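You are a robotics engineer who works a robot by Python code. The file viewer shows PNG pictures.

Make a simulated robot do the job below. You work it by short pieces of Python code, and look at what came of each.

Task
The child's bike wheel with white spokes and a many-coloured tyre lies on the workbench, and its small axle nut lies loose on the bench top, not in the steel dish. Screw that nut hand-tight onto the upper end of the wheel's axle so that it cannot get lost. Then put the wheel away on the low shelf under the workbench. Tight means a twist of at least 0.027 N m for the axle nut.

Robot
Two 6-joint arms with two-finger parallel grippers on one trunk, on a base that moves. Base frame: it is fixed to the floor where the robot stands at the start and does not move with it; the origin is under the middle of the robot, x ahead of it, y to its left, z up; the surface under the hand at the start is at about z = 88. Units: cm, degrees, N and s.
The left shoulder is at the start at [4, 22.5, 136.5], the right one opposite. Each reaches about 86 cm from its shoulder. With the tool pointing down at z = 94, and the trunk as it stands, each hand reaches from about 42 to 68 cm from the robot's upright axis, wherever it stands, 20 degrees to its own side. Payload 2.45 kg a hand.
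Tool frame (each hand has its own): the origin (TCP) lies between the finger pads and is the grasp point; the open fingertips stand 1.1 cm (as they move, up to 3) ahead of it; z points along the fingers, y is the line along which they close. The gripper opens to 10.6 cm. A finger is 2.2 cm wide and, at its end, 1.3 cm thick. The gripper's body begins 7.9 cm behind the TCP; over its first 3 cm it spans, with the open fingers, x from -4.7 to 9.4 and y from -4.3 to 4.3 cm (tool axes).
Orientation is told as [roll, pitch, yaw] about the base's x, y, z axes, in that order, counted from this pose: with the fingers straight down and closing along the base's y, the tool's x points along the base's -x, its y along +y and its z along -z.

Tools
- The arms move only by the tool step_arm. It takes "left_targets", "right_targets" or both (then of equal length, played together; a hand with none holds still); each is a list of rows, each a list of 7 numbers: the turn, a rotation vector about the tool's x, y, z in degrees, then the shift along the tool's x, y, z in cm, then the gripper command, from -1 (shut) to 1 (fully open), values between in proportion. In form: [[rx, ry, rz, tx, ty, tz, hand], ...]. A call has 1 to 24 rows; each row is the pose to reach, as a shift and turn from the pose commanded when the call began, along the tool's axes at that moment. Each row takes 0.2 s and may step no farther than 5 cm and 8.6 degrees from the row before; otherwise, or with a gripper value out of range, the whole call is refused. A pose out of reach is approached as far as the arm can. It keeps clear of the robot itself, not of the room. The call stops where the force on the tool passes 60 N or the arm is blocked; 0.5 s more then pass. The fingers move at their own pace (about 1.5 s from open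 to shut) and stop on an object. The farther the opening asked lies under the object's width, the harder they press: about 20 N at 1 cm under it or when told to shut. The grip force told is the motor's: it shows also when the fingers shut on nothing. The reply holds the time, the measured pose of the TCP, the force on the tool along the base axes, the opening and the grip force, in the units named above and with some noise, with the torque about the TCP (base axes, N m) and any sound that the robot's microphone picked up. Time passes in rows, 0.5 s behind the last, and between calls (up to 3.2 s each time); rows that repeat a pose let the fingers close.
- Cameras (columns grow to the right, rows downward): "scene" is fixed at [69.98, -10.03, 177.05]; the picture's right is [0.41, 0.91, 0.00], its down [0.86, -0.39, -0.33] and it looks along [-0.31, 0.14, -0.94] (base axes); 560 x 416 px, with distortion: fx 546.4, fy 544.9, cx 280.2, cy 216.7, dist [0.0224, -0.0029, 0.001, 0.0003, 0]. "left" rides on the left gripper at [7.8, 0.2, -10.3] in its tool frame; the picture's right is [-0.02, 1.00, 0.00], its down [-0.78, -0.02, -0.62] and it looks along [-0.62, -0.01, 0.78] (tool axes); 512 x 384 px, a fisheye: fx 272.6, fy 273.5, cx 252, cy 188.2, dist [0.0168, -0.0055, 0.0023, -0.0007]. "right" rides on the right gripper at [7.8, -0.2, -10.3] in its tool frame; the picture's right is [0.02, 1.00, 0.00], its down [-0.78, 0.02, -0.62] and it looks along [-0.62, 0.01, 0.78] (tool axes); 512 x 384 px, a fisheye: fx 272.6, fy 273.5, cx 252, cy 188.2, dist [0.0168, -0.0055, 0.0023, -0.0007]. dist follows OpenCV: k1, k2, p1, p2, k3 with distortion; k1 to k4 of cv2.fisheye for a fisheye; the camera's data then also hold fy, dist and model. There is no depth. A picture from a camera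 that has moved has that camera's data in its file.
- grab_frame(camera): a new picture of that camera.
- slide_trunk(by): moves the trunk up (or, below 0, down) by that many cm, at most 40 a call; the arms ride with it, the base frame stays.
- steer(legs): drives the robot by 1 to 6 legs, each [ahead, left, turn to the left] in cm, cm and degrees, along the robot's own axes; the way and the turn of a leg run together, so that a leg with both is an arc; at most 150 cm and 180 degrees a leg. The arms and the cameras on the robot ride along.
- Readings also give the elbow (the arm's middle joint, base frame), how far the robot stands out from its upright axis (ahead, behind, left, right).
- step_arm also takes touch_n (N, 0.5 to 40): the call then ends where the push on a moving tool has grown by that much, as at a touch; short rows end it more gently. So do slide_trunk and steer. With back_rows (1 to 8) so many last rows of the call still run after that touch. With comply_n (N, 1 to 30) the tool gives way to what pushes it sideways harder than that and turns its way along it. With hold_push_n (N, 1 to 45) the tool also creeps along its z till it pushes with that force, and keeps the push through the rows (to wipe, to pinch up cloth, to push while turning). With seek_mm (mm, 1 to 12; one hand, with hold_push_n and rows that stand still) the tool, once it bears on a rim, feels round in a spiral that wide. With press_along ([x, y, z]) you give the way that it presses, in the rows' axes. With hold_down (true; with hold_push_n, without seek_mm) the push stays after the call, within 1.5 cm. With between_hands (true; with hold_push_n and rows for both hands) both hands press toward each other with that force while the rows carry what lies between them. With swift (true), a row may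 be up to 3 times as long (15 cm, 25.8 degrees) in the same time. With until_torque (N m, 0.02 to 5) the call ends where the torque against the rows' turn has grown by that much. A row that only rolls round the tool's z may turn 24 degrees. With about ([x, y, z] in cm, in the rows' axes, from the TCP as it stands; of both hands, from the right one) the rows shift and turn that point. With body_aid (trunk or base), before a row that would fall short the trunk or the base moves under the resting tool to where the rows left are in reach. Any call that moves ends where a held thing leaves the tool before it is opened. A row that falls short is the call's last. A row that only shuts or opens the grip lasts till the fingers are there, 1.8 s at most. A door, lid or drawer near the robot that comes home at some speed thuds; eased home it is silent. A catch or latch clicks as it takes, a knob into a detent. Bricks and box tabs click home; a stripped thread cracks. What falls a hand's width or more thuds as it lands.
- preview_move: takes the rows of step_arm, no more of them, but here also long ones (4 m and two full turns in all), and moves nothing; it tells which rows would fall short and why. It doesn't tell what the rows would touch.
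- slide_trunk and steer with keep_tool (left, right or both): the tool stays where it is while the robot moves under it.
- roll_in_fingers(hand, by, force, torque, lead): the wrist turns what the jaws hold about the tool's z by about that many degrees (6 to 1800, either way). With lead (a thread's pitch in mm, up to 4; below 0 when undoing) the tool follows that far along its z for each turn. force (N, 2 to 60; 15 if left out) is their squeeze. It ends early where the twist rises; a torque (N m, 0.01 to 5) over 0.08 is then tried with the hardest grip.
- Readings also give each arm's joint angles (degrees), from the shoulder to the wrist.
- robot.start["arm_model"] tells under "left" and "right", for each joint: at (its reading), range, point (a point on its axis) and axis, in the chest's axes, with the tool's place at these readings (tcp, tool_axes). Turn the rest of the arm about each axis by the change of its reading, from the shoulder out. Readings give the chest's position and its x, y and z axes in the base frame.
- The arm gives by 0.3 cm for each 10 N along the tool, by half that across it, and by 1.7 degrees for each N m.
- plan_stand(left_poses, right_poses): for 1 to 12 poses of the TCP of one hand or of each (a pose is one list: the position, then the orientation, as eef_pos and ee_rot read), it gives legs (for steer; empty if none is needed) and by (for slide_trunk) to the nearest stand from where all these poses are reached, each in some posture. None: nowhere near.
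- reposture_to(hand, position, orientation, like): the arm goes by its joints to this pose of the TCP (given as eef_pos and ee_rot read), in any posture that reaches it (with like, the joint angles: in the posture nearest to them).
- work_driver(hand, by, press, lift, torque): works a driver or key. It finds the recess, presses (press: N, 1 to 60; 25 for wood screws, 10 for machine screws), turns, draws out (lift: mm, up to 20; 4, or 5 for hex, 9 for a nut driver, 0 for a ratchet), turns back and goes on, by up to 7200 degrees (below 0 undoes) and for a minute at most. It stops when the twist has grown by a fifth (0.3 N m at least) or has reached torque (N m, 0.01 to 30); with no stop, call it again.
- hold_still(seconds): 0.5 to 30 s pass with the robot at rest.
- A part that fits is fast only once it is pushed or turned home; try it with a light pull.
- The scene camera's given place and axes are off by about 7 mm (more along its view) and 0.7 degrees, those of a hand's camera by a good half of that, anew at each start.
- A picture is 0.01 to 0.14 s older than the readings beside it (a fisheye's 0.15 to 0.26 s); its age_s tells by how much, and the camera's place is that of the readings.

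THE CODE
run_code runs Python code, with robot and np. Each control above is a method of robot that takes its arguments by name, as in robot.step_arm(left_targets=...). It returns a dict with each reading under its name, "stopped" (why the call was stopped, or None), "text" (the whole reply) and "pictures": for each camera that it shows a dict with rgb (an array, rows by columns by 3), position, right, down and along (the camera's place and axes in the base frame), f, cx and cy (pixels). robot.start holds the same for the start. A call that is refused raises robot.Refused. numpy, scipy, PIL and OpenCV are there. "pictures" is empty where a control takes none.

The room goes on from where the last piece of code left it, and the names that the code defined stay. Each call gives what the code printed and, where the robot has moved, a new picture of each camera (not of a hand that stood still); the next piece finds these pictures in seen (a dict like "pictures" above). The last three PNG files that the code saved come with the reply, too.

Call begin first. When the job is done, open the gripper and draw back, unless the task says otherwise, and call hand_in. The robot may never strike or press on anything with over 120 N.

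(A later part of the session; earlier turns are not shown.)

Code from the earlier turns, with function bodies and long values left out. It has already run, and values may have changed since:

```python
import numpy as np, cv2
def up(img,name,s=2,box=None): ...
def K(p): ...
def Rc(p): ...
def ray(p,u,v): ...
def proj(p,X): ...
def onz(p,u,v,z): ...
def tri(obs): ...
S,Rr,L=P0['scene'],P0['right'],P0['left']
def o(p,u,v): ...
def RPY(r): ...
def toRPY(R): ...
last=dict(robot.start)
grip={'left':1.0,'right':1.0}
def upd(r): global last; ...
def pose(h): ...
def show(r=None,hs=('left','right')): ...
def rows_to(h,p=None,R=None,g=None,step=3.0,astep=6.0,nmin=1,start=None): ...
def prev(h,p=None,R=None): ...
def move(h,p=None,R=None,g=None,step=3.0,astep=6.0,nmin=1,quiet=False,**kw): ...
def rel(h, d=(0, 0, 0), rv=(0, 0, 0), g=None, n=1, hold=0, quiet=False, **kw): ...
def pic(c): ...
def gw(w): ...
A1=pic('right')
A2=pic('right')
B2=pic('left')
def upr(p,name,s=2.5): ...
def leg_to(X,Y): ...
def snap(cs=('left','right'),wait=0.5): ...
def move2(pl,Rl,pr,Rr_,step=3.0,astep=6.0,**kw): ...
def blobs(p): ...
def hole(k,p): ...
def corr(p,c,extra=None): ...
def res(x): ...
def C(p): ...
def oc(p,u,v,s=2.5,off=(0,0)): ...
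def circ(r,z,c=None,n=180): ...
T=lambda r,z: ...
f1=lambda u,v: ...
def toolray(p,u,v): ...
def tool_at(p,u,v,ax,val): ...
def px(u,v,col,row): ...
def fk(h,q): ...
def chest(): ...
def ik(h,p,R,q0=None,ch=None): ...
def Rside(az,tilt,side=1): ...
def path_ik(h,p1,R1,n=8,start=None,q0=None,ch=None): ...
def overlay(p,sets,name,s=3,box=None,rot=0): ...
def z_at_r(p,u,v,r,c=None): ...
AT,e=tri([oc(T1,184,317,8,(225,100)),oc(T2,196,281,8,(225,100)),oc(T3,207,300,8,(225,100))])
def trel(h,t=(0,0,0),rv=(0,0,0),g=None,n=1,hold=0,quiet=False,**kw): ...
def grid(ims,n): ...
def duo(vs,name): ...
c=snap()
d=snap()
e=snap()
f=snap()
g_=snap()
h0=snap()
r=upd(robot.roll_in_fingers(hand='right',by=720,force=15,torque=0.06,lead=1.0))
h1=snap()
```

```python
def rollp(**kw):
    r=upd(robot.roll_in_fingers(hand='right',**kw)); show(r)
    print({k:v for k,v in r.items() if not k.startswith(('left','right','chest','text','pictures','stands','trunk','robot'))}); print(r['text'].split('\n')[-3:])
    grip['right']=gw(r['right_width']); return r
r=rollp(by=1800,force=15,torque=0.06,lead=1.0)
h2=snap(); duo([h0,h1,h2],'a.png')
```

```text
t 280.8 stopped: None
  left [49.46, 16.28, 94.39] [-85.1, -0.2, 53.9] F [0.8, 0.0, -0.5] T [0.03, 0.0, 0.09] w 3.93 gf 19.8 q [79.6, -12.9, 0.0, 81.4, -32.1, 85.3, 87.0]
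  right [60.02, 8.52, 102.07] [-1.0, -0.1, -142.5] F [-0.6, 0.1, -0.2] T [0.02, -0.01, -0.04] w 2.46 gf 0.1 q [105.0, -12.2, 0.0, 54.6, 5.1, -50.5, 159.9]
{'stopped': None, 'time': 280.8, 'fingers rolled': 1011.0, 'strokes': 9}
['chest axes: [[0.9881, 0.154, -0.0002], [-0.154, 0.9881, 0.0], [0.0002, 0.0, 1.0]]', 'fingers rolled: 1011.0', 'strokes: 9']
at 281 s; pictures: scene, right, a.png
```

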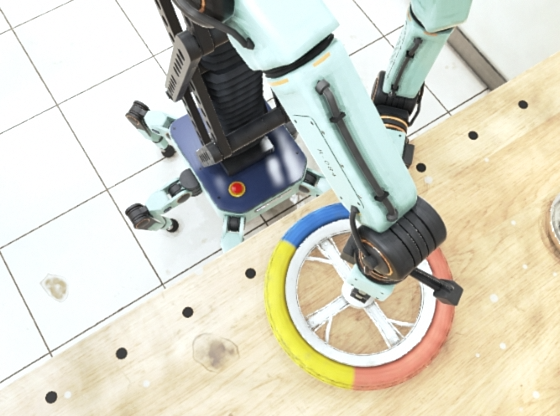

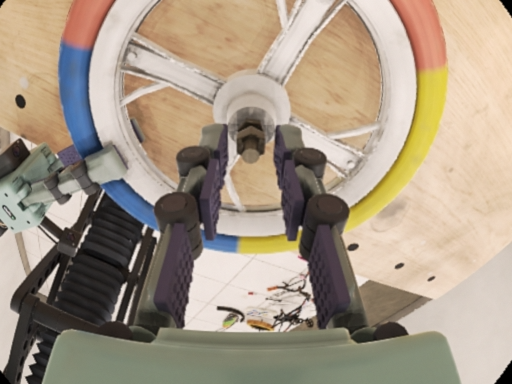

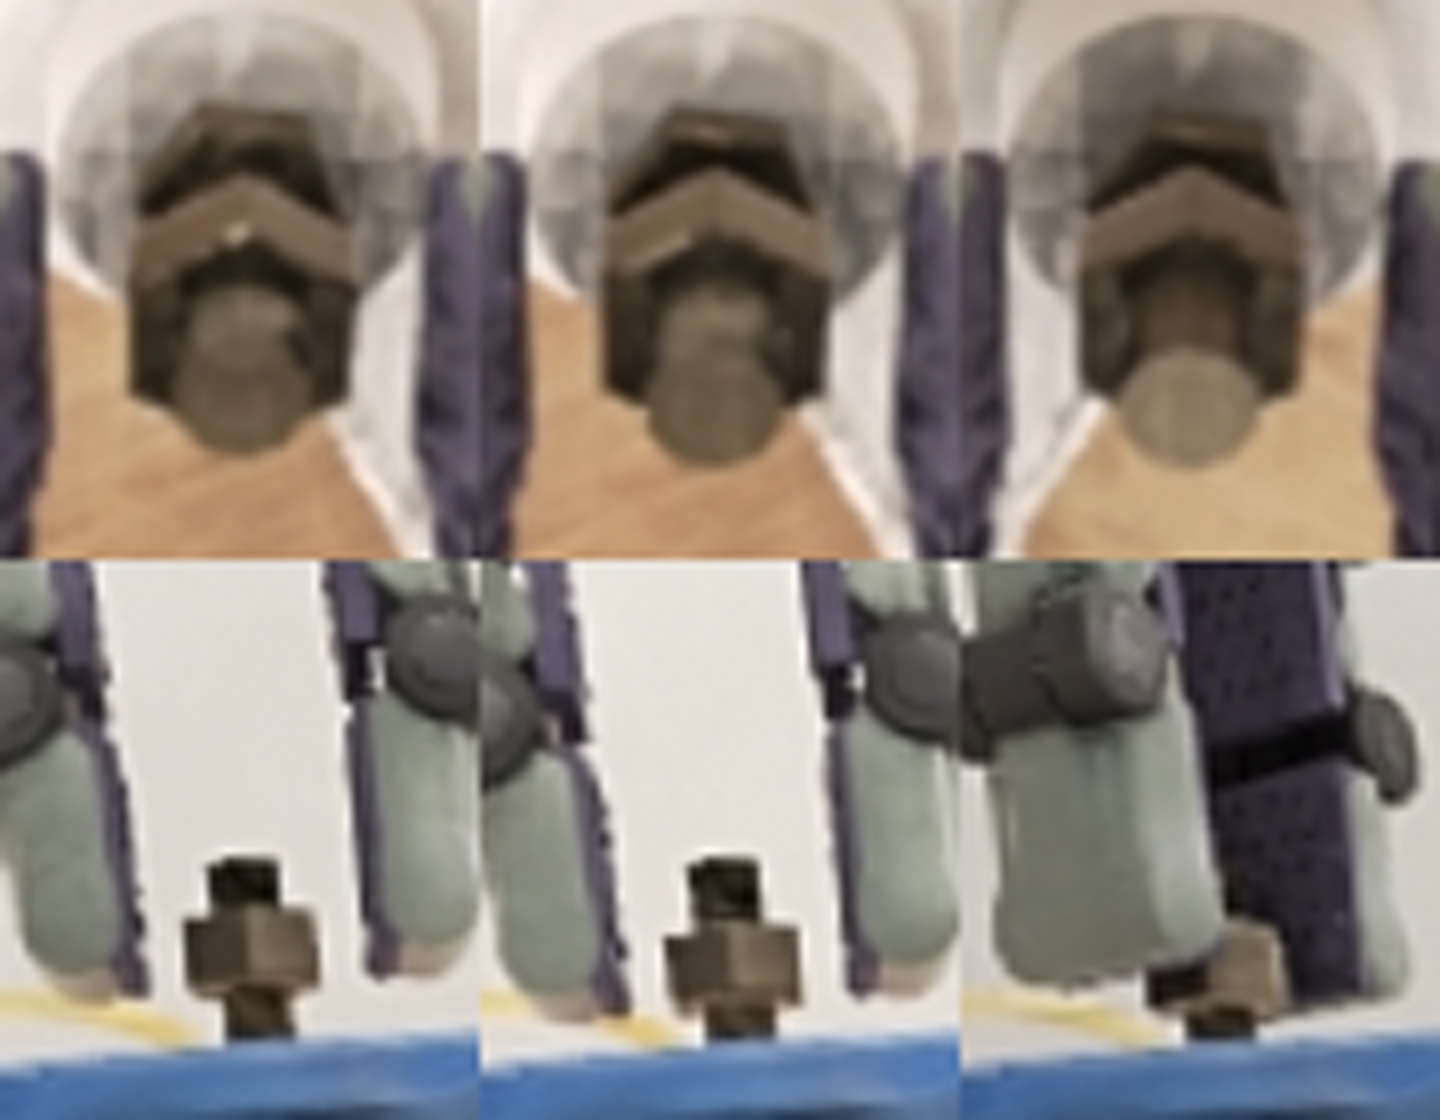

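```python
print(r['text'])
trel('right',rv=(0,0,-125),n=10,hold=2)
h3=snap(); duo([h0,h1,h3],'a.png')
up(np.hstack([np.rot90(x['left']['rgb'][40:160,140:330],-1) for x in (h0,h1,h3)]),'b.png',4)
```

```text
time: 280.8
left_eef_pos: [49.46, 16.28, 94.39]
left_ee_rot: [-85.1, -0.2, 53.9]
left_wrist_force: [0.8, 0.0, -0.5]
left_mean force: [1.22, 0.0, -0.16]
left_ft_torque: [0.03, 0.0, 0.09]
left_width: 3.93
left_finger_force: 19.8
left_joint angles: [79.6, -12.9, 0.0, 81.4, -32.1, 85.3, 87.0]
left_elbow: [29.62, 30.39, 127.62]
right_eef_pos: [60.02, 8.52, 102.07]
right_ee_rot: [-1.0, -0.1, -142.5]
right_wrist_force: [-0.6, 0.1, -0.2]
right_mean force: [-0.11, 0.08, -0.38]
right_ft_torque: [0.02, -0.01, -0.04]
right_width: 2.46
right_finger_force: 0.1
right_joint angles: [105.0, -12.2, 0.0, 54.6, 5.1, -50.5, 159.9]
right_elbow: [35.54, -0.08, 141.67]
trunk travel left (down, up): [-47.5, 3.0]
robot x, y, heading: [-2.15, 9.83, 9.1]
stands out: [70.5, 33.8, 39.0, 38.9]
chest position: [-2.03, 9.96, 136.4]
chest axes: [[0.9881, 0.154, -0.0002], [-0.154, 0.9881, 0.0], [0.0002, 0.0, 1.0]]
fingers rolled: 1011.0
strokes: 9
t 283.8 stopped: None
  right [59.98, 8.54, 102.08] [0.0, 0.9, -17.3] F [0.5, -1.0, -0.2] T [0.02, 0.02, -0.01] w 2.46 gf 0.1 q [104.9, -12.3, 0.0, 54.2, 4.9, -51.0, 34.9]
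at 284 s; pictures: scene, right, a.png, b.png
```

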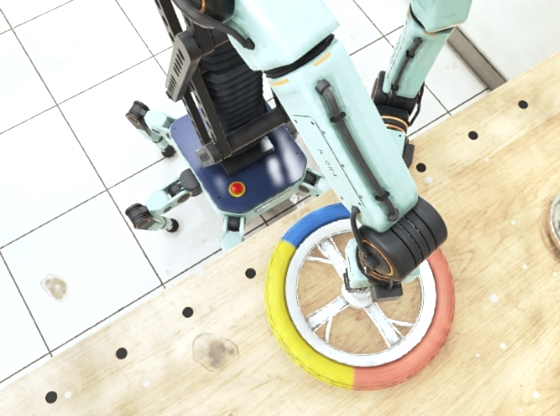

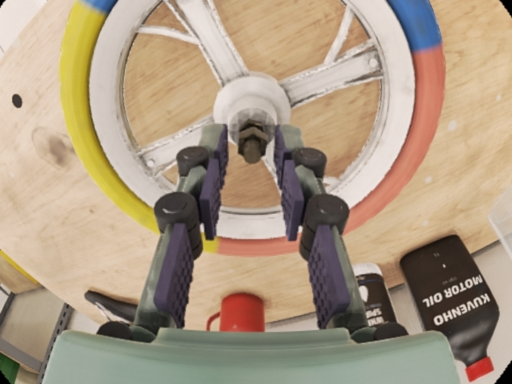

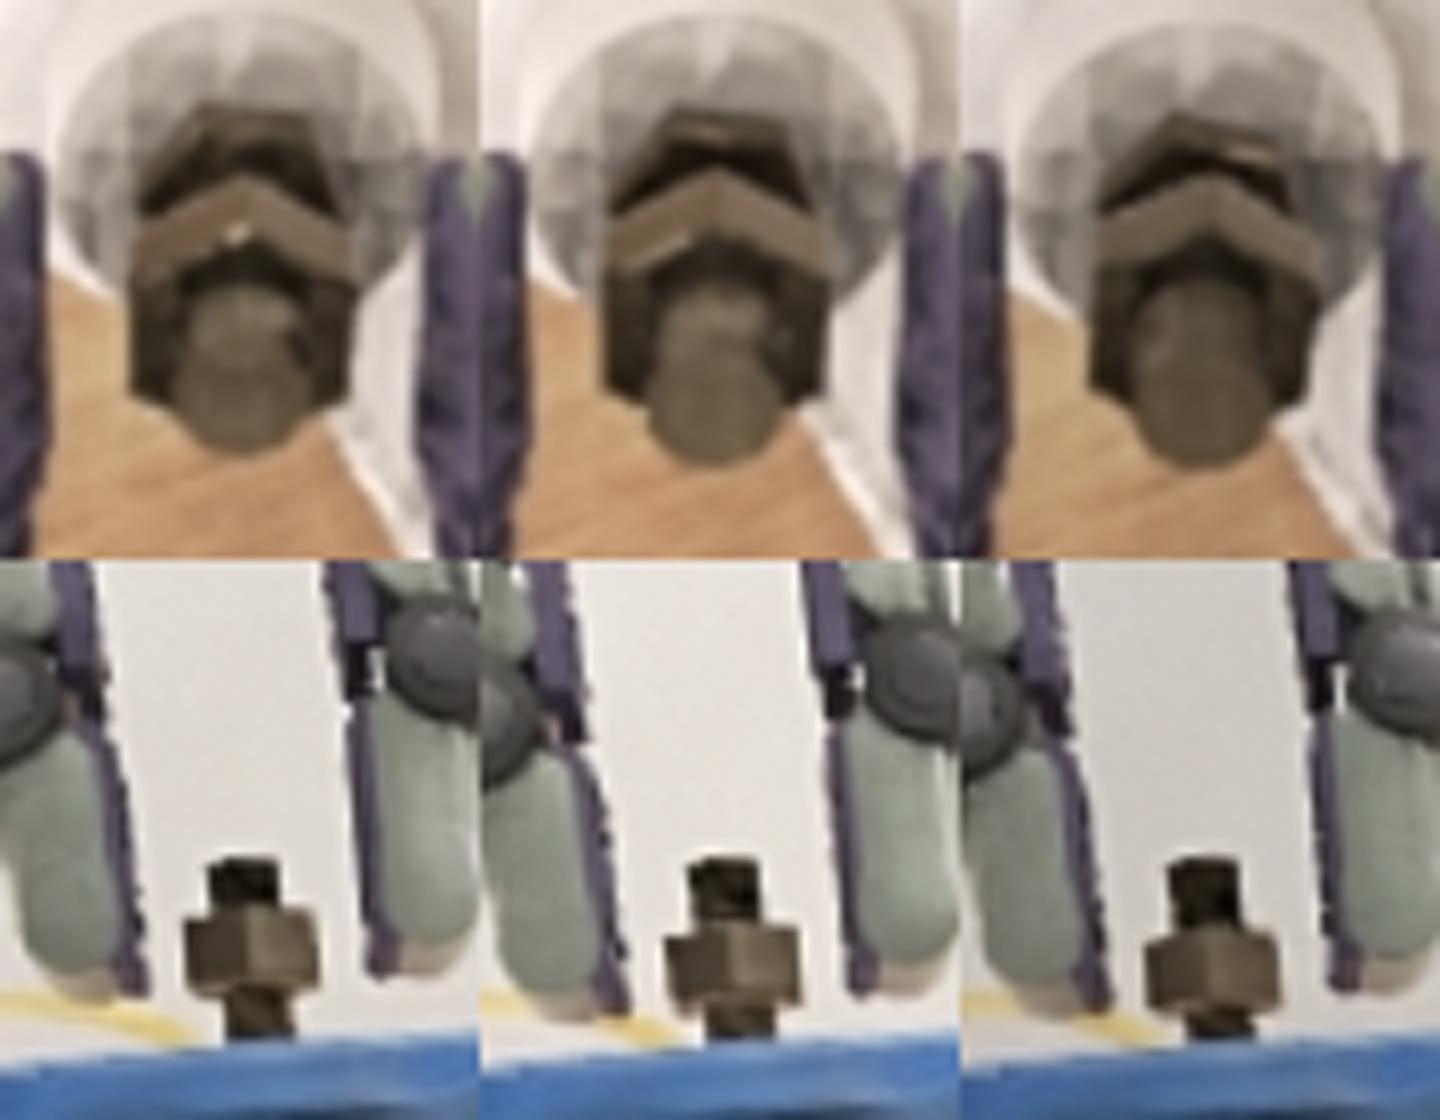

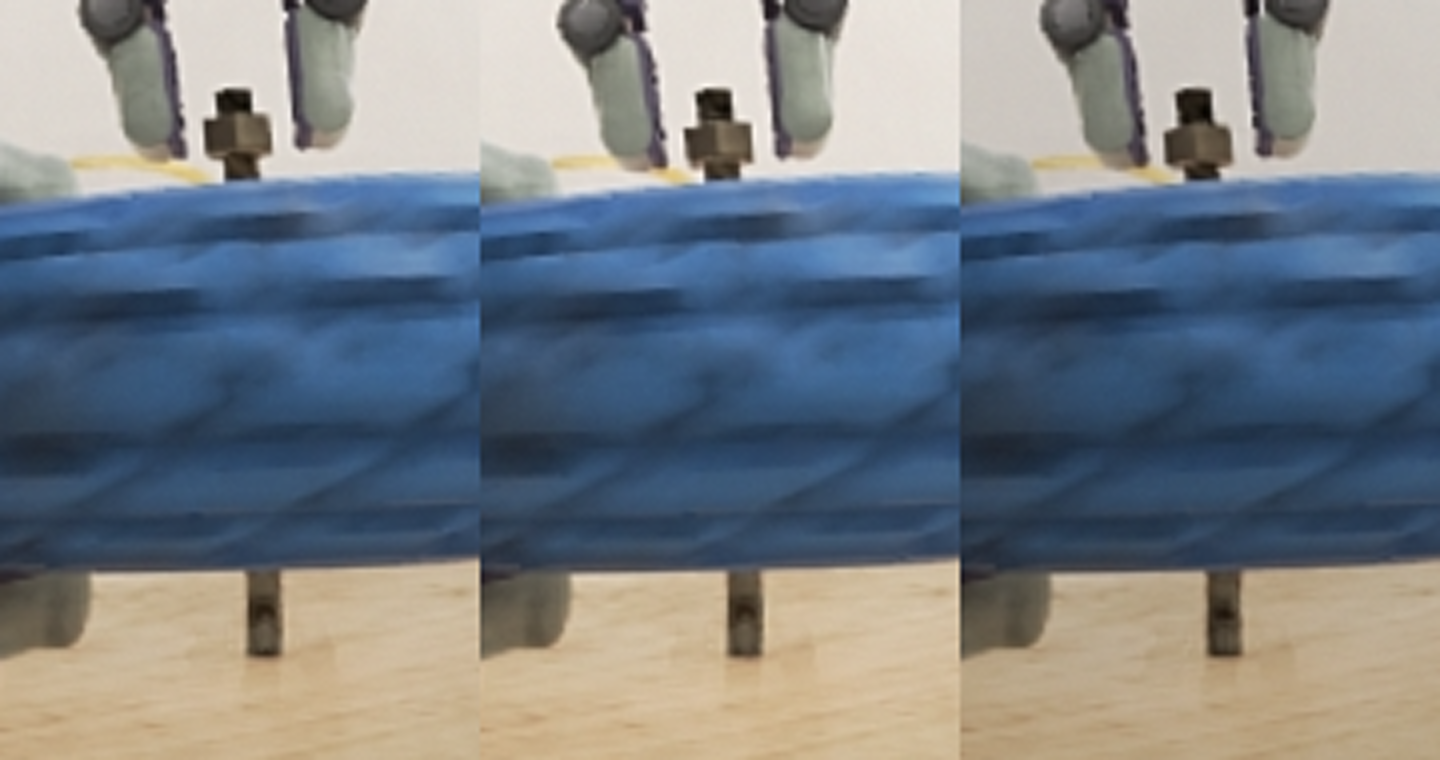

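```python
rel('right',(0,0,0),(0,-0.8,0),n=1,hold=2,about=[0,0,2.9])
k0=snap()
trel('right',g=-1,n=1,hold=4)
k1=snap()
trel('right',rv=(0,0,30),n=6,hold=0)
k2=snap()
up(grid([x['right']['rgb'][100:170,222:282] for x in (k0,k1,k2)],3),'a.png',8)
up(np.hstack([np.rot90(x['left']['rgb'][80:120,150:330],-1) for x in (k0,k1,k2)]),'b.png',6)
```

```text
t 285.1 stopped: None
  right [59.94, 8.43, 102.13] [0.5, -0.1, -17.5] F [0.2, -0.6, 0.3] T [-0.02, 0.02, 0.01] w 2.46 gf 0.0 q [105.8, -12.4, 0.0, 56.3, 4.9, -48.9, 35.2]
t 287.1 stopped: None
  right [59.96, 8.46, 102.11] [0.6, -0.1, -17.5] F [0.1, 0.4, 0.8] T [0.07, 0.04, -0.02] w 1.52 gf 19.8 q [105.8, -12.4, 0.0, 56.2, 5.0, -48.9, 35.1]
t 289.3 stopped: None
  right [59.98, 8.45, 102.12] [0.7, 0.2, -47.2] F [-0.5, 0.9, 2.4] T [0.03, 0.01, 0.05] w 1.52 gf 20.2 q [105.8, -12.5, 0.0, 56.2, 4.9, -48.9, 64.9]
at 290 s; pictures: scene, right, a.png, b.png
```

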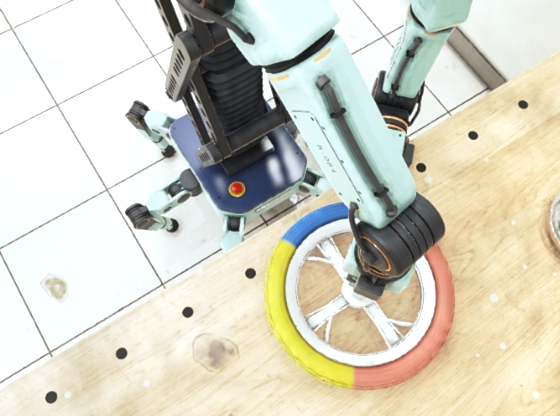

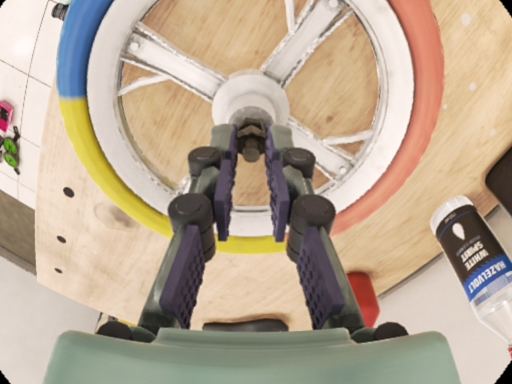

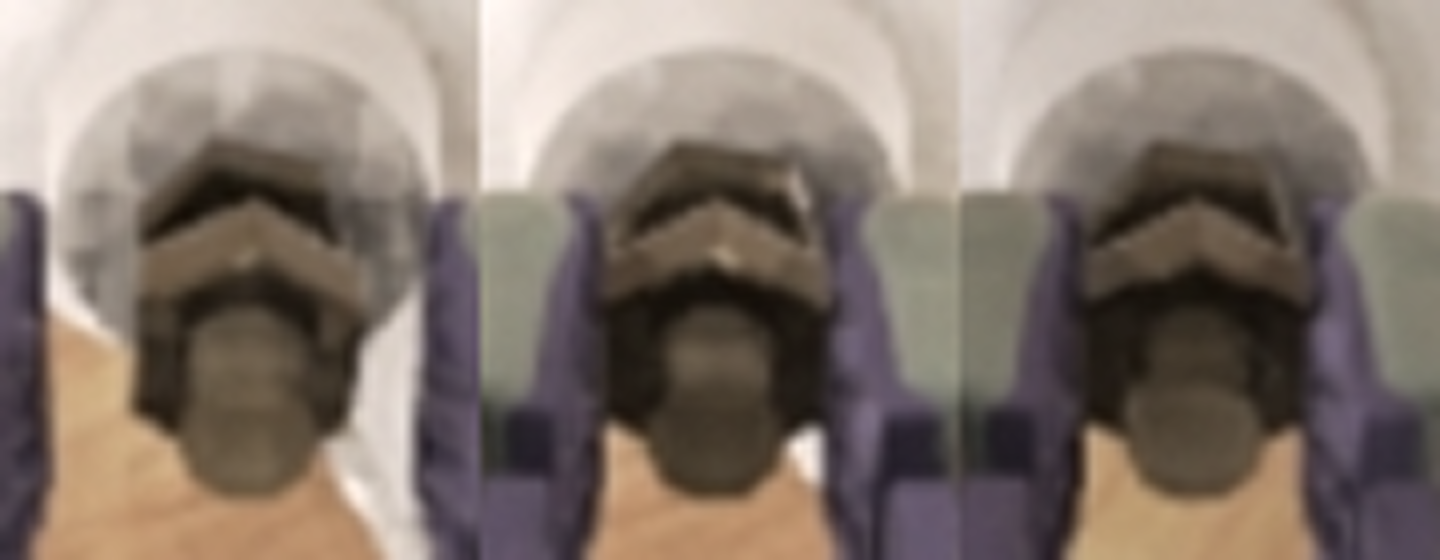

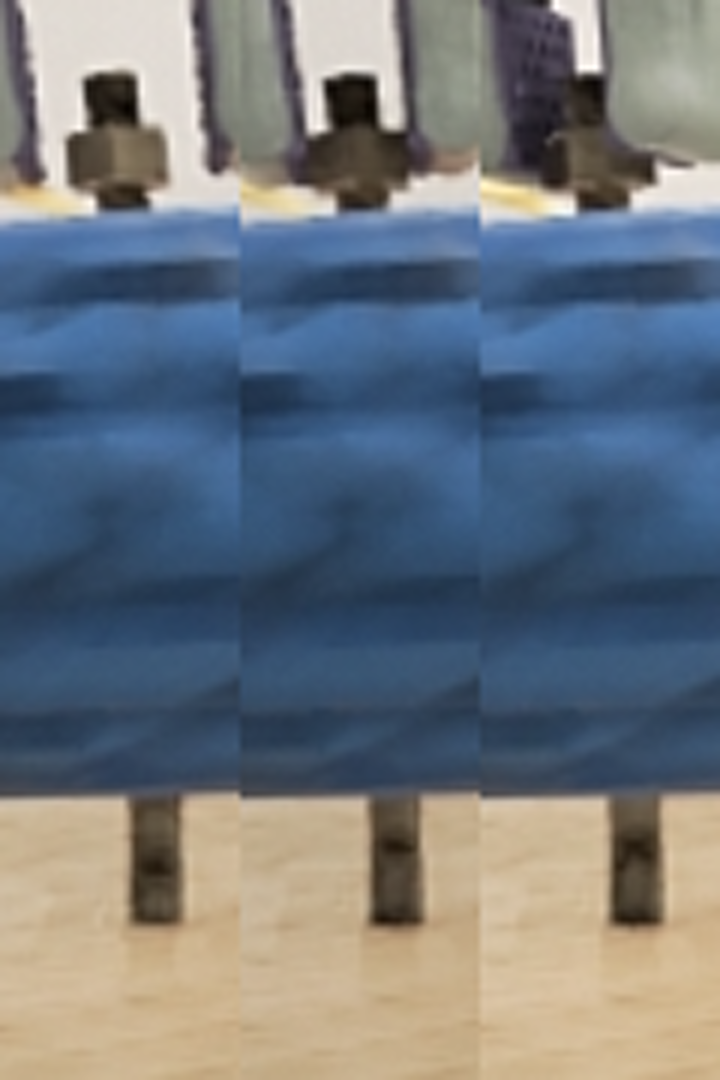

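```python
def sample(n,drv=0,h='right',**kw):
    T=[];F=[];TL=[];FL=[]
    for i in range(n):
        r=trel(h,rv=(0,0,drv),n=1,quiet=True,**kw)
        T.append(r['right_ft_torque']);F.append(r['right_wrist_force']);TL.append(r['left_ft_torque']);FL.append(r['left_wrist_force'])
    T,F,TL,FL=map(np.array,(T,F,TL,FL))
    print('R T',np.round(T.mean(0)*1000),'+-',np.round(T.std(0)*1000/np.sqrt(n)),'mNm F',F.mean(0),'| L T',np.round(TL.mean(0)*1000),'F',FL.mean(0))
    return T
T=sample(24,3); print(T[:,2])
T=sample(24,0); print(T[:,2])
trel('right',g=gw(2.5),n=1,hold=4)
T=sample(24,0); print(T[:,2])
```

```text
R T [-7.  7. 42.] +- [5. 4. 4.] mNm F [-0.23  0.12  2.05] | L T [15. -7. 83.] F [ 1.01 -0.01 -0.02]
[ 0.05  0.04  0.06  0.08  0.06  0.05 -0.01  0.02  0.06  0.03  0.03  0.04
  0.02  0.07  0.02  0.06  0.07  0.02  0.03  0.05  0.04  0.07  0.02  0.03]
R T [-3. 12.  6.] +- [5. 4. 3.] mNm F [-0.09  0.14  0.24] | L T [26. -8. 50.] F [ 1.04 -0.3   0.  ]
[ 0.01  0.    0.02 -0.01 -0.01  0.02 -0.01  0.03  0.01  0.02  0.   -0.01
  0.01  0.01  0.    0.   -0.01  0.02  0.    0.03  0.    0.02  0.   -0.01]
t 311.1 stopped: None
  right [60.0, 8.44, 102.11] [0.0, 0.6, -119.2] F [0.6, -0.9, 0.0] T [-0.01, 0.02, 0.0] w 2.55 gf 0.0 q [105.7, -12.5, 0.0, 56.1, 4.9, -49.0, 136.9]
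R T [ 1.  4. -1.] +- [4. 4. 2.] mNm F [-0.11  0.06 -0.03] | L T [ 4. 10. 43.] F [ 0.8   0.08 -0.09]
[ 0.01  0.   -0.02 -0.01  0.02 -0.02  0.    0.01 -0.01  0.   -0.01  0.
  0.01 -0.02  0.   -0.01  0.02  0.01 -0.01  0.01 -0.01 -0.01  0.01  0.01]
at 318 s; pictures: scene, right
```

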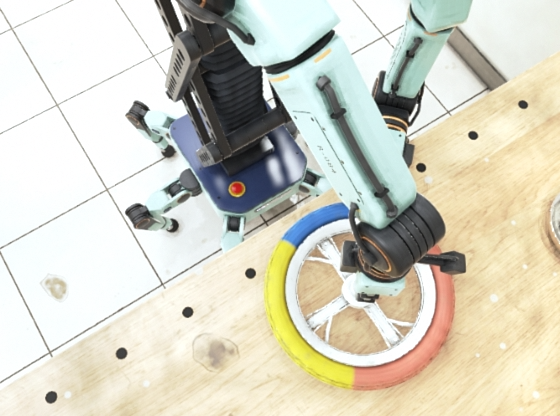

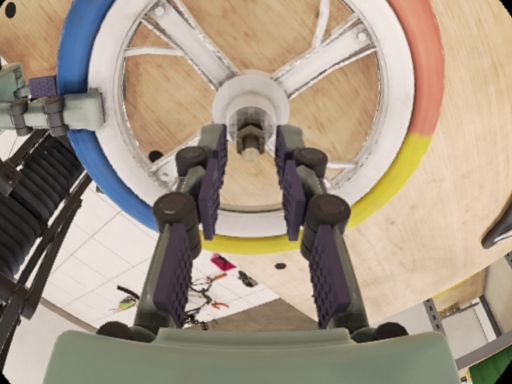

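```python
trel('right',rv=(0,0,-180),n=15,hold=2)
m0=snap()
trel('right',g=-1,n=1,hold=4)
r=trel('right',n=8,hold_push_n=6); print(r.get('right_mean force'))
m1=snap()
T=sample(15,3); print(T[:,2])
m2=snap()
up(grid([x['right']['rgb'][100:170,222:282] for x in (m0,m1,m2)],3),'a.png',8)
```

```text
t 321.9 stopped: None
  right [60.04, 8.42, 102.07] [0.1, -0.7, 60.6] F [-0.3, 0.2, 0.1] T [-0.02, 0.01, 0.0] w 2.55 gf 0.2 q [105.9, -12.4, 0.0, 56.5, 5.1, -48.7, -43.2]
t 323.9 stopped: None
  right [60.05, 8.41, 102.03] [0.0, -0.4, 60.6] F [-0.8, 0.0, 0.8] T [0.0, -0.03, -0.04] w 1.56 gf 19.7 q [105.8, -12.4, 0.0, 56.4, 5.0, -48.8, -43.1]
t 325.7 stopped: None
  right [60.08, 8.42, 102.03] [0.1, -0.5, 60.4] F [-0.2, -0.6, 6.4] T [-0.02, 0.01, 0.0] w 1.56 gf 19.5 q [105.5, -12.4, 0.0, 56.0, 4.9, -49.0, -43.0]
[-0.8, -0.78, 5.4]
R T [10. 28. 57.] +- [ 9. 10.  3.] mNm F [-1.51  0.42  6.53] | L T [  7.   1. 175.] F [ 2.91 -0.62  0.15]
[0.07 0.07 0.06 0.06 0.06 0.06 0.07 0.05 0.03 0.03 0.06 0.06 0.07 0.05
 0.05]
at 335 s; pictures: scene, right, a.png
```

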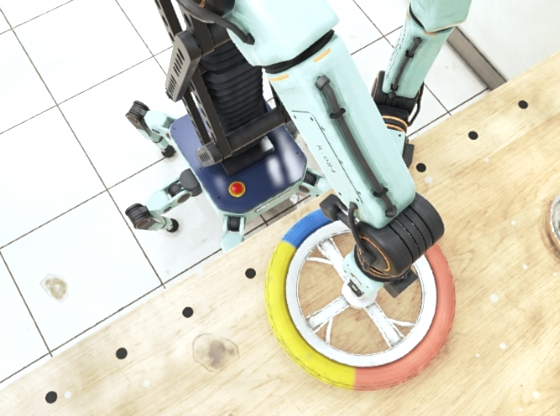

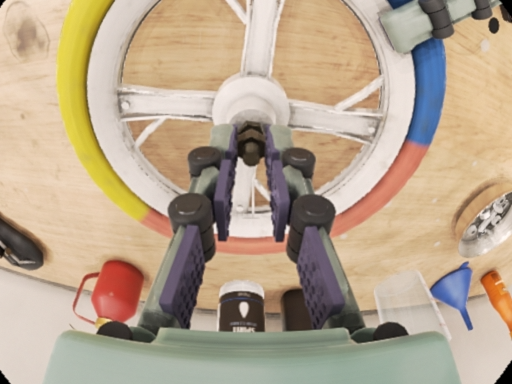

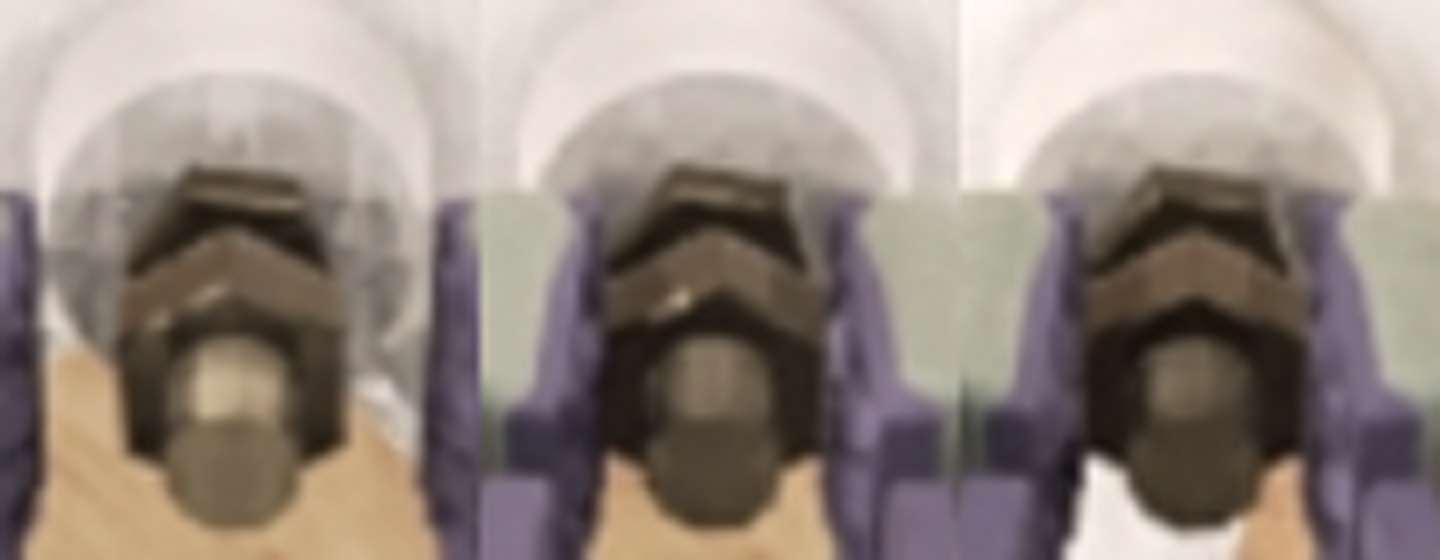

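```python
trel('right',(0,0,-0.15),n=2,hold=2)
trel('right',g=gw(2.5),n=1,hold=4)
n0=snap()
trel('right',rv=(0,0,-60),n=5,hold=2)
n1=snap()
up(grid([x['right']['rgb'][100:170,222:282] for x in (n0,n1)],2),'a.png',8)
```

```text
t 336.1 stopped: None
  right [59.77, 8.47, 102.03] [0.6, -0.6, 15.6] F [-0.6, 1.4, 1.9] T [0.09, -0.01, 0.02] w 1.56 gf 20.0 q [105.9, -12.4, 0.0, 56.7, 5.3, -48.3, 1.7]
t 337.5 stopped: None
  right [59.79, 8.66, 101.91] [0.1, -0.2, 15.8] F [0.1, -0.9, -0.2] T [0.0, 0.0, 0.01] w 2.42 gf 0.0 q [105.5, -12.6, 0.0, 56.1, 4.7, -48.9, 2.2]
t 339.5 stopped: None
  right [59.99, 8.39, 101.87] [-0.2, -0.3, 75.8] F [-0.4, 0.3, -0.5] T [0.02, -0.01, 0.01] w 2.42 gf 0.1 q [105.4, -12.5, 0.0, 56.0, 4.6, -48.8, -57.9]
at 340 s; pictures: scene, right, a.png
```

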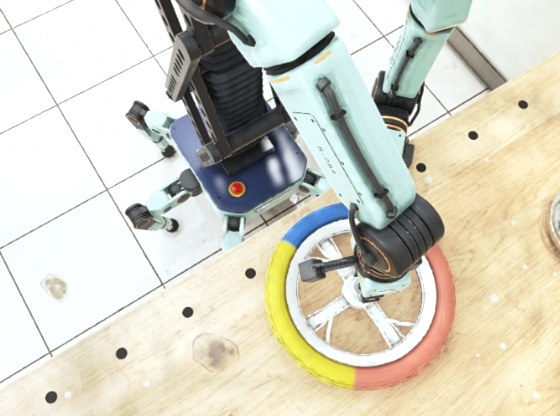

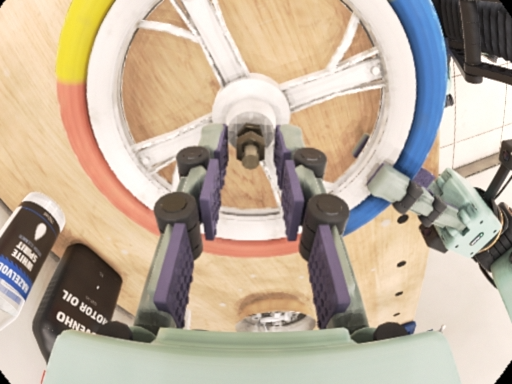

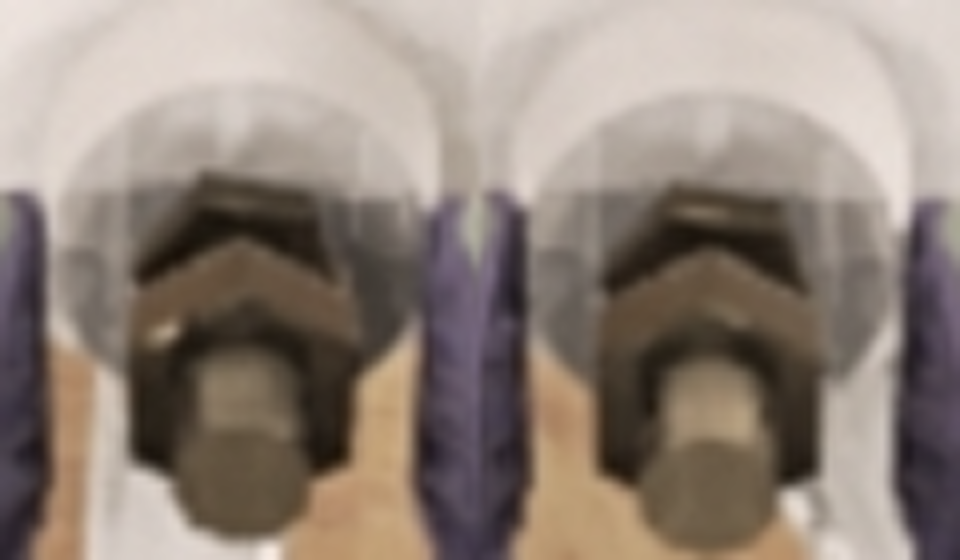

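```python
rel('right',(0.04,0.06,0.2),n=1,hold=2)
trel('right',g=-1,n=1,hold=4)
r=trel('right',n=8,hold_push_n=10); print(r.get('right_mean force'))
m3=snap()
T=sample(12,2.5); print(T[:,2]); print(last.get('sound'),[k for k in last if not k.startswith(('left','right'))])
m4=snap()
trel('right',(0,0,-0.28),n=2,hold=2)
trel('right',g=gw(3.0),n=1,hold=4)
m5=snap()
up(grid([x['right']['rgb'][100:175,222:282] for x in (m3,m4,m5)],3),'a.png',8)
```

```text
t 340.9 stopped: None
  right [59.94, 8.52, 102.18] [-0.2, -0.3, 75.6] F [0.5, 0.0, 0.6] T [0.01, -0.06, 0.01] w 2.42 gf 0.0 q [105.9, -12.6, 0.0, 56.4, 4.7, -48.9, -57.7]
t 342.4 stopped: None
  right [59.98, 8.52, 102.18] [-0.3, -0.3, 75.7] F [1.2, -1.8, -0.2] T [0.03, 0.04, 0.01] w 1.56 gf 19.8 q [105.8, -12.6, 0.0, 56.3, 4.7, -48.9, -57.8]
t 344.2 stopped: None
  right [59.92, 8.52, 102.23] [-0.3, -0.3, 75.6] F [0.0, -1.0, 9.1] T [0.0, -0.06, -0.04] w 1.56 gf 19.7 q [105.6, -12.5, 0.0, 55.9, 4.5, -49.0, -57.6]
[-0.27, -1.22, 9.01]
R T [18. 43. 78.] +- [13.  5.  4.] mNm F [-1.4  -0.42 10.37] | L T [ 21.  52. 235.] F [3.25 0.21 0.19]
[0.08 0.07 0.08 0.07 0.09 0.06 0.08 0.1  0.11 0.06 0.06 0.08]
None ['stopped', 'text', 'time', 'trunk travel left (down, up)', 'robot x, y, heading', 'stands out', 'chest position', 'chest axes', 'pictures', 'arm_model', 'taken', 'stopped in row 10 (right hand)', 'stopped in row 11 (right hand)', 'fingers rolled', 'strokes']
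t 353.2 stopped: None
  right [59.99, 8.48, 102.09] [0.1, -0.6, 46.0] F [-0.5, -0.2, 4.4] T [0.01, 0.02, 0.0] w 1.56 gf 19.7 q [105.6, -12.5, 0.0, 56.0, 4.9, -48.8, -28.2]
t 355.2 stopped: None
  right [60.0, 8.49, 102.09] [0.1, -0.5, 45.8] F [0.1, 0.5, -0.7] T [0.01, -0.01, 0.01] w 2.95 gf 0.1 q [105.7, -12.5, 0.0, 56.1, 4.9, -48.9, -28.2]
at 356 s; pictures: scene, right, a.png
```

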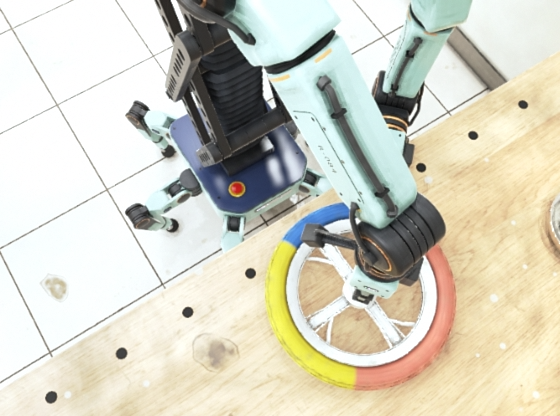

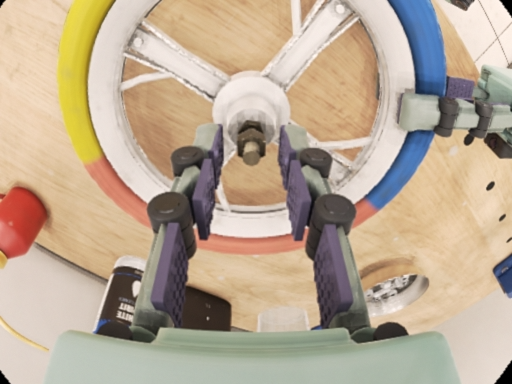

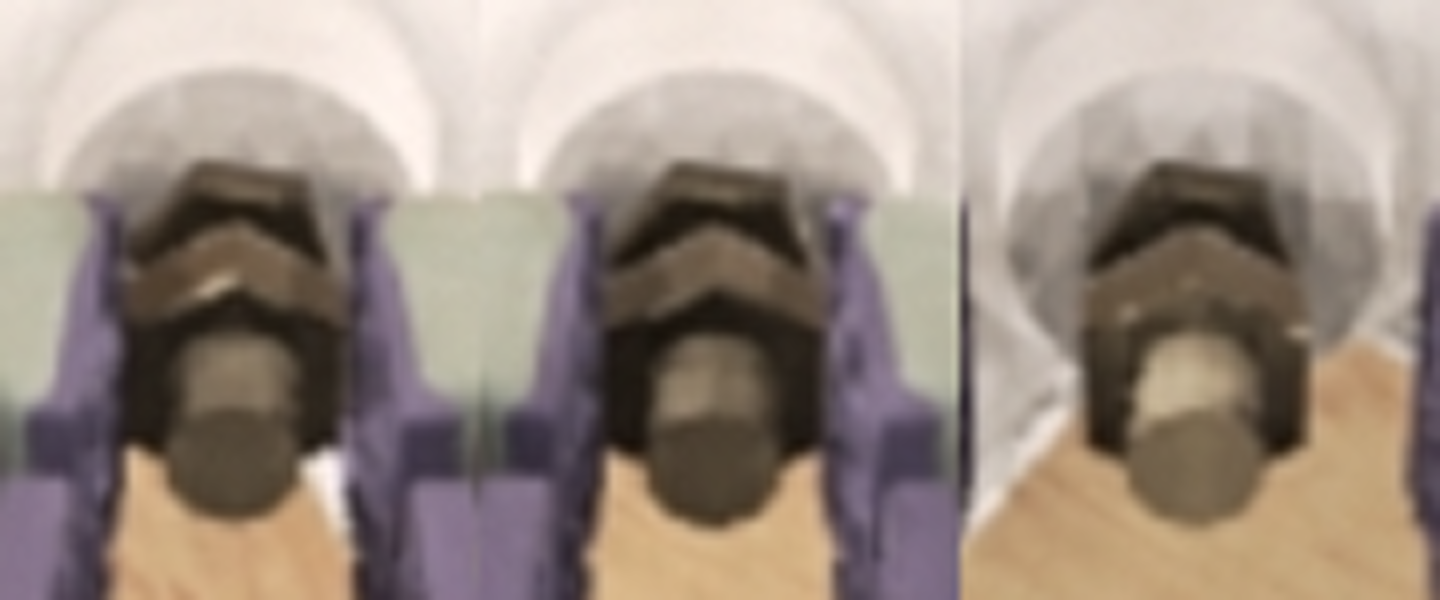

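```python
trel('right',(0,0,-6),n=4,hold=1)
move('right',[54,-16,108],[0,-10,50],g=1.0)
move('right',[54,-17,99],[0,-35,70])
t0=snap()
for i in range(3):
    r=rel('left',(0,0,0.6),n=3,hold=4); print(r.get('left_mean force'))
r=upd(robot.hold_still(seconds=1)); print(r['left_mean force'])
t1=snap(wait=0)
r=upd(robot.hold_still(seconds=10)); print(r['left_mean force']); show(r,('left',))
t2=snap(wait=0)
up(np.hstack([np.rot90(x['left']['rgb'][40:280,120:360],-1) for x in (t0,t1,t2)]),'a.png',2)
up(np.vstack([x['right']['rgb'][135:260,130:400] for x in (t0,t2)]),'b.png',4)
```

```text
t 357.0 stopped: None
  right [59.89, 8.37, 107.87] [0.1, -0.6, 46.1] F [0.2, -0.2, -0.1] T [-0.02, -0.03, 0.04] w 2.95 gf 0.0 q [113.8, -12.9, 0.0, 60.8, 6.9, -52.1, -29.5]
t 359.4 stopped: None
  right [53.79, -15.99, 108.11] [0.2, -10.1, 49.5] F [0.1, -0.7, 0.1] T [0.02, 0.01, -0.04] w 10.52 gf 0.0 q [131.9, 26.5, 0.0, 96.9, -18.0, -28.3, -46.1]
t 361.2 stopped: None
  right [53.84, -16.84, 98.87] [0.0, -35.1, 70.0] F [-0.4, -0.5, -0.2] T [0.0, -0.03, 0.01] w 10.52 gf 0.0 q [112.9, 38.0, 0.0, 85.0, 39.6, -34.1, -131.5]
t 363.1 stopped: None
  left [49.55, 16.09, 95.02] [-84.8, -0.3, 53.6] F [1.5, -1.5, -2.8] T [0.17, 0.22, -0.06] w 4.01 gf 19.4 q [81.0, -13.1, 0.0, 82.9, -32.0, 85.1, 87.2]
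[1.23, -0.79, -3.12]
t 364.6 stopped: None
  left [49.53, 16.15, 95.59] [-84.8, -0.2, 53.7] F [1.8, -1.3, -2.7] T [0.18, 0.2, 0.03] w 4.13 gf 18.4 q [82.3, -13.4, 0.0, 84.6, -31.6, 85.6, 87.2]
[1.18, -0.77, -3.01]
t 366.1 stopped: None
  left [49.43, 16.12, 96.03] [-84.5, -0.2, 53.6] F [0.8, 0.0, -3.6] T [0.26, 0.28, 0.0] w 4.07 gf 18.9 q [83.4, -13.7, 0.0, 86.0, -31.3, 85.8, 87.2]
[0.79, -0.32, -3.85]
[1.0, -0.49, -3.63]
[0.97, -0.43, -3.52]
t 377.1 stopped: None
  left [49.42, 16.12, 96.03] [-84.6, -0.2, 53.6] F [1.9, -1.4, -3.0] T [0.23, 0.31, 0.05] w 4.07 gf 18.8 q [83.4, -13.7, 0.0, 86.0, -31.3, 85.8, 87.2]
at 377 s; pictures: scene, right, left, a.png, b.png
```

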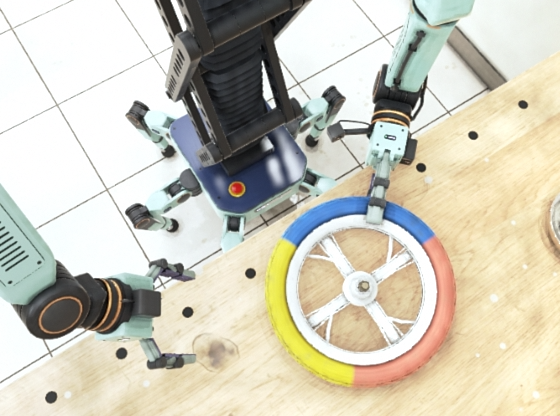

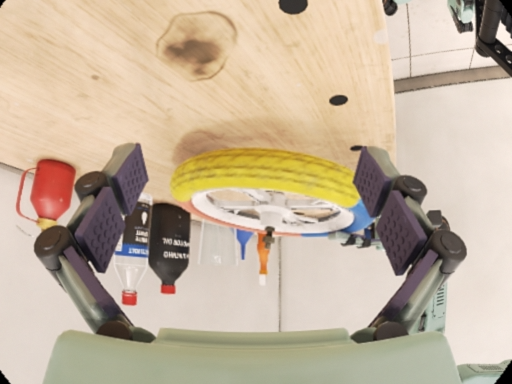

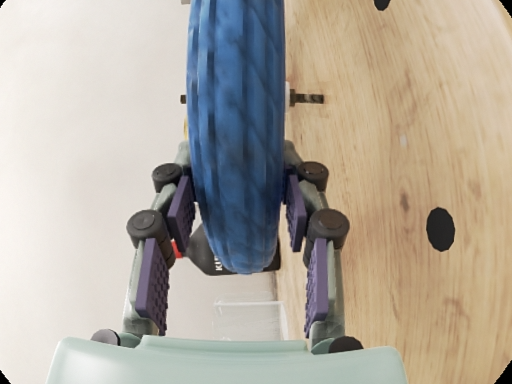

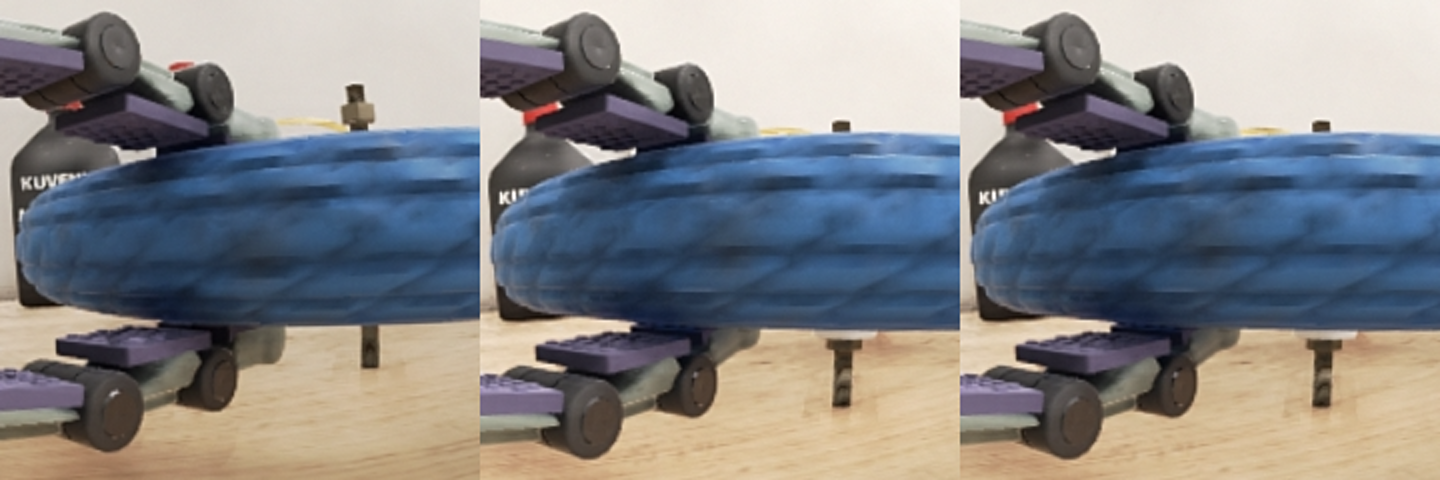

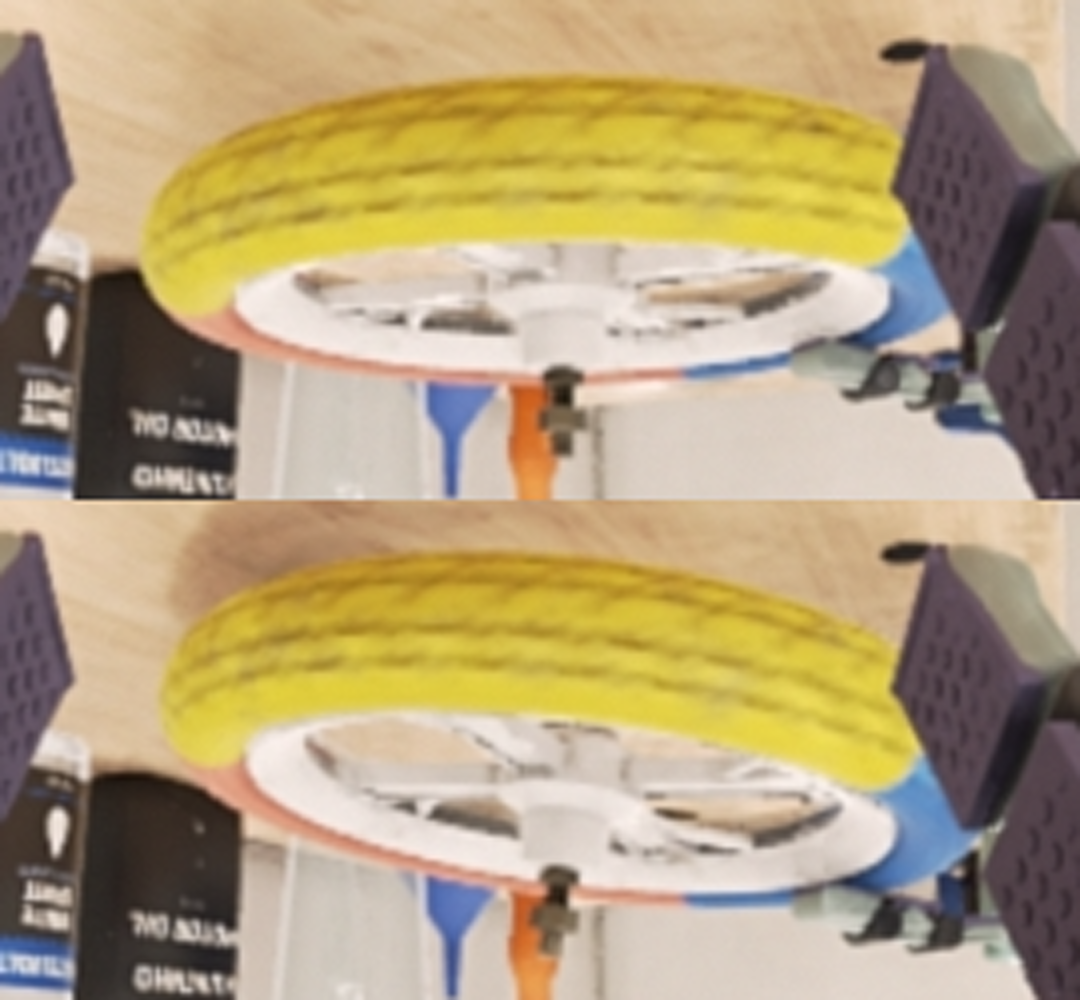

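```python
r=rel('left',(0,0,-1.8),n=9,hold=4); print(r.get('left_mean force'))
t3=snap()
up(np.hstack([np.rot90(x['left']['rgb'][40:280,120:360],-1) for x in (t0,t3)]),'a.png',2.5)
up(np.vstack([x['right']['rgb'][135:260,130:400] for x in (t0,t3)]),'b.png',4)
BA=np.radians(9.3); eu=np.array([np.cos(BA),np.sin(BA),0]); ev=np.array([-np.sin(BA),np.cos(BA),0])
def uvz(X): return np.array([X@eu,X@ev,X[2]])
def B(u,v,z): return u*eu+v*ev+np.array([0,0,z])
A2['cam']='right';B2['cam']='left'
for nm,ob in (('shelf front right',[oc(A2,447,380),oc(B2,160,408),oc(A1,497,232)]),('shelf front left',[oc(B2,1160,270),oc(A1,1205,203)]),('knot',[oc(A2,1085,341),oc(B2,739,311),oc(A1,972,195)]),('knot',[oc(A2,678,398),oc(A1,666,237)]),('knot',[oc(B2,641,514),oc(A1,867,352)]),('back right',[oc(A2,548,611),oc(B2,330,606)]),('drawer bottom mid',[oc(A2,1175,722),oc(B2,602,780),oc(A1,1032,386)]),('drawer bottom right',[oc(A2,360,797),oc(B2,10,728),oc(A1,437,436)]),('leg foot',[oc(A2,472,266),oc(B2,217,298),oc(A1,514,163)]),('pliers',[oc(A2,1240,445),oc(B2,1056,426),oc(A1,1140,305)]),('brush',[oc(A2,1222,415),oc(B2,1005,380),oc(A1,1113,266)]),('handle L',[oc(B2,1064,790),oc(A1,1232,398)]),('handle R',[oc(B2,150,805),oc(A1,690,442)]),('handle R end',[oc(A1,795,434)]*1)):
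    if len(ob)>1:
        X,e=tri(ob); print(nm,uvz(X),e)
print('bench edge',uvz(onz(*oc(Rr,550,32),87.87)),uvz(onz(*oc(L,600,27),87.87)),'wheel',uvz(AT))
```

```text
t 379.8 stopped: None
  left [49.3, 16.36, 94.48] [-85.4, -0.2, 53.6] F [-2.1, 1.6, 1.1] T [0.02, 0.01, 0.05] w 4.07 gf 18.9 q [79.8, -12.8, 0.0, 81.8, -32.3, 85.6, 86.9]
[-2.57, 1.91, 1.65]
shelf front right [ 49.42 -51.16  22.95] [0.51, 0.4, 0.84]
shelf front left [51.74 83.58 18.66] [0.09, 0.09]
knot [49.69 26.35 24.04] [0.11, 0.28, 0.22]
knot [ 55.2  -24.39  23.15] [0.11, 0.11]
knot [82.13 10.79 23.71] [0.21, 0.21]
back right [100.34 -50.48  23.85] [0.25, 0.25]
drawer bottom mid [47.91 13.47 71.03] [0.2, 0.53, 0.69]
drawer bottom right [ 48.16 -49.9   70.85] [0.04, 0.19, 0.17]
leg foot [ 47.26 -51.29   0.13] [0.4, 0.43, 0.72]
pliers [73.28 70.14 23.88] [0.11, 0.1, 0.11]
brush [63.89 59.34 24.38] [0.64, 0.51, 0.14]
handle L [47.88 41.45 75.36] [0.18, 0.18]
handle R [ 47.8  -23.4   75.26] [0.36, 0.36]
bench edge [ 42.28 -22.32  87.87] [42.23 15.59 87.87] wheel [ 60.49  -1.26 100.68]
at 380 s; pictures: scene, left, a.png, b.png
```

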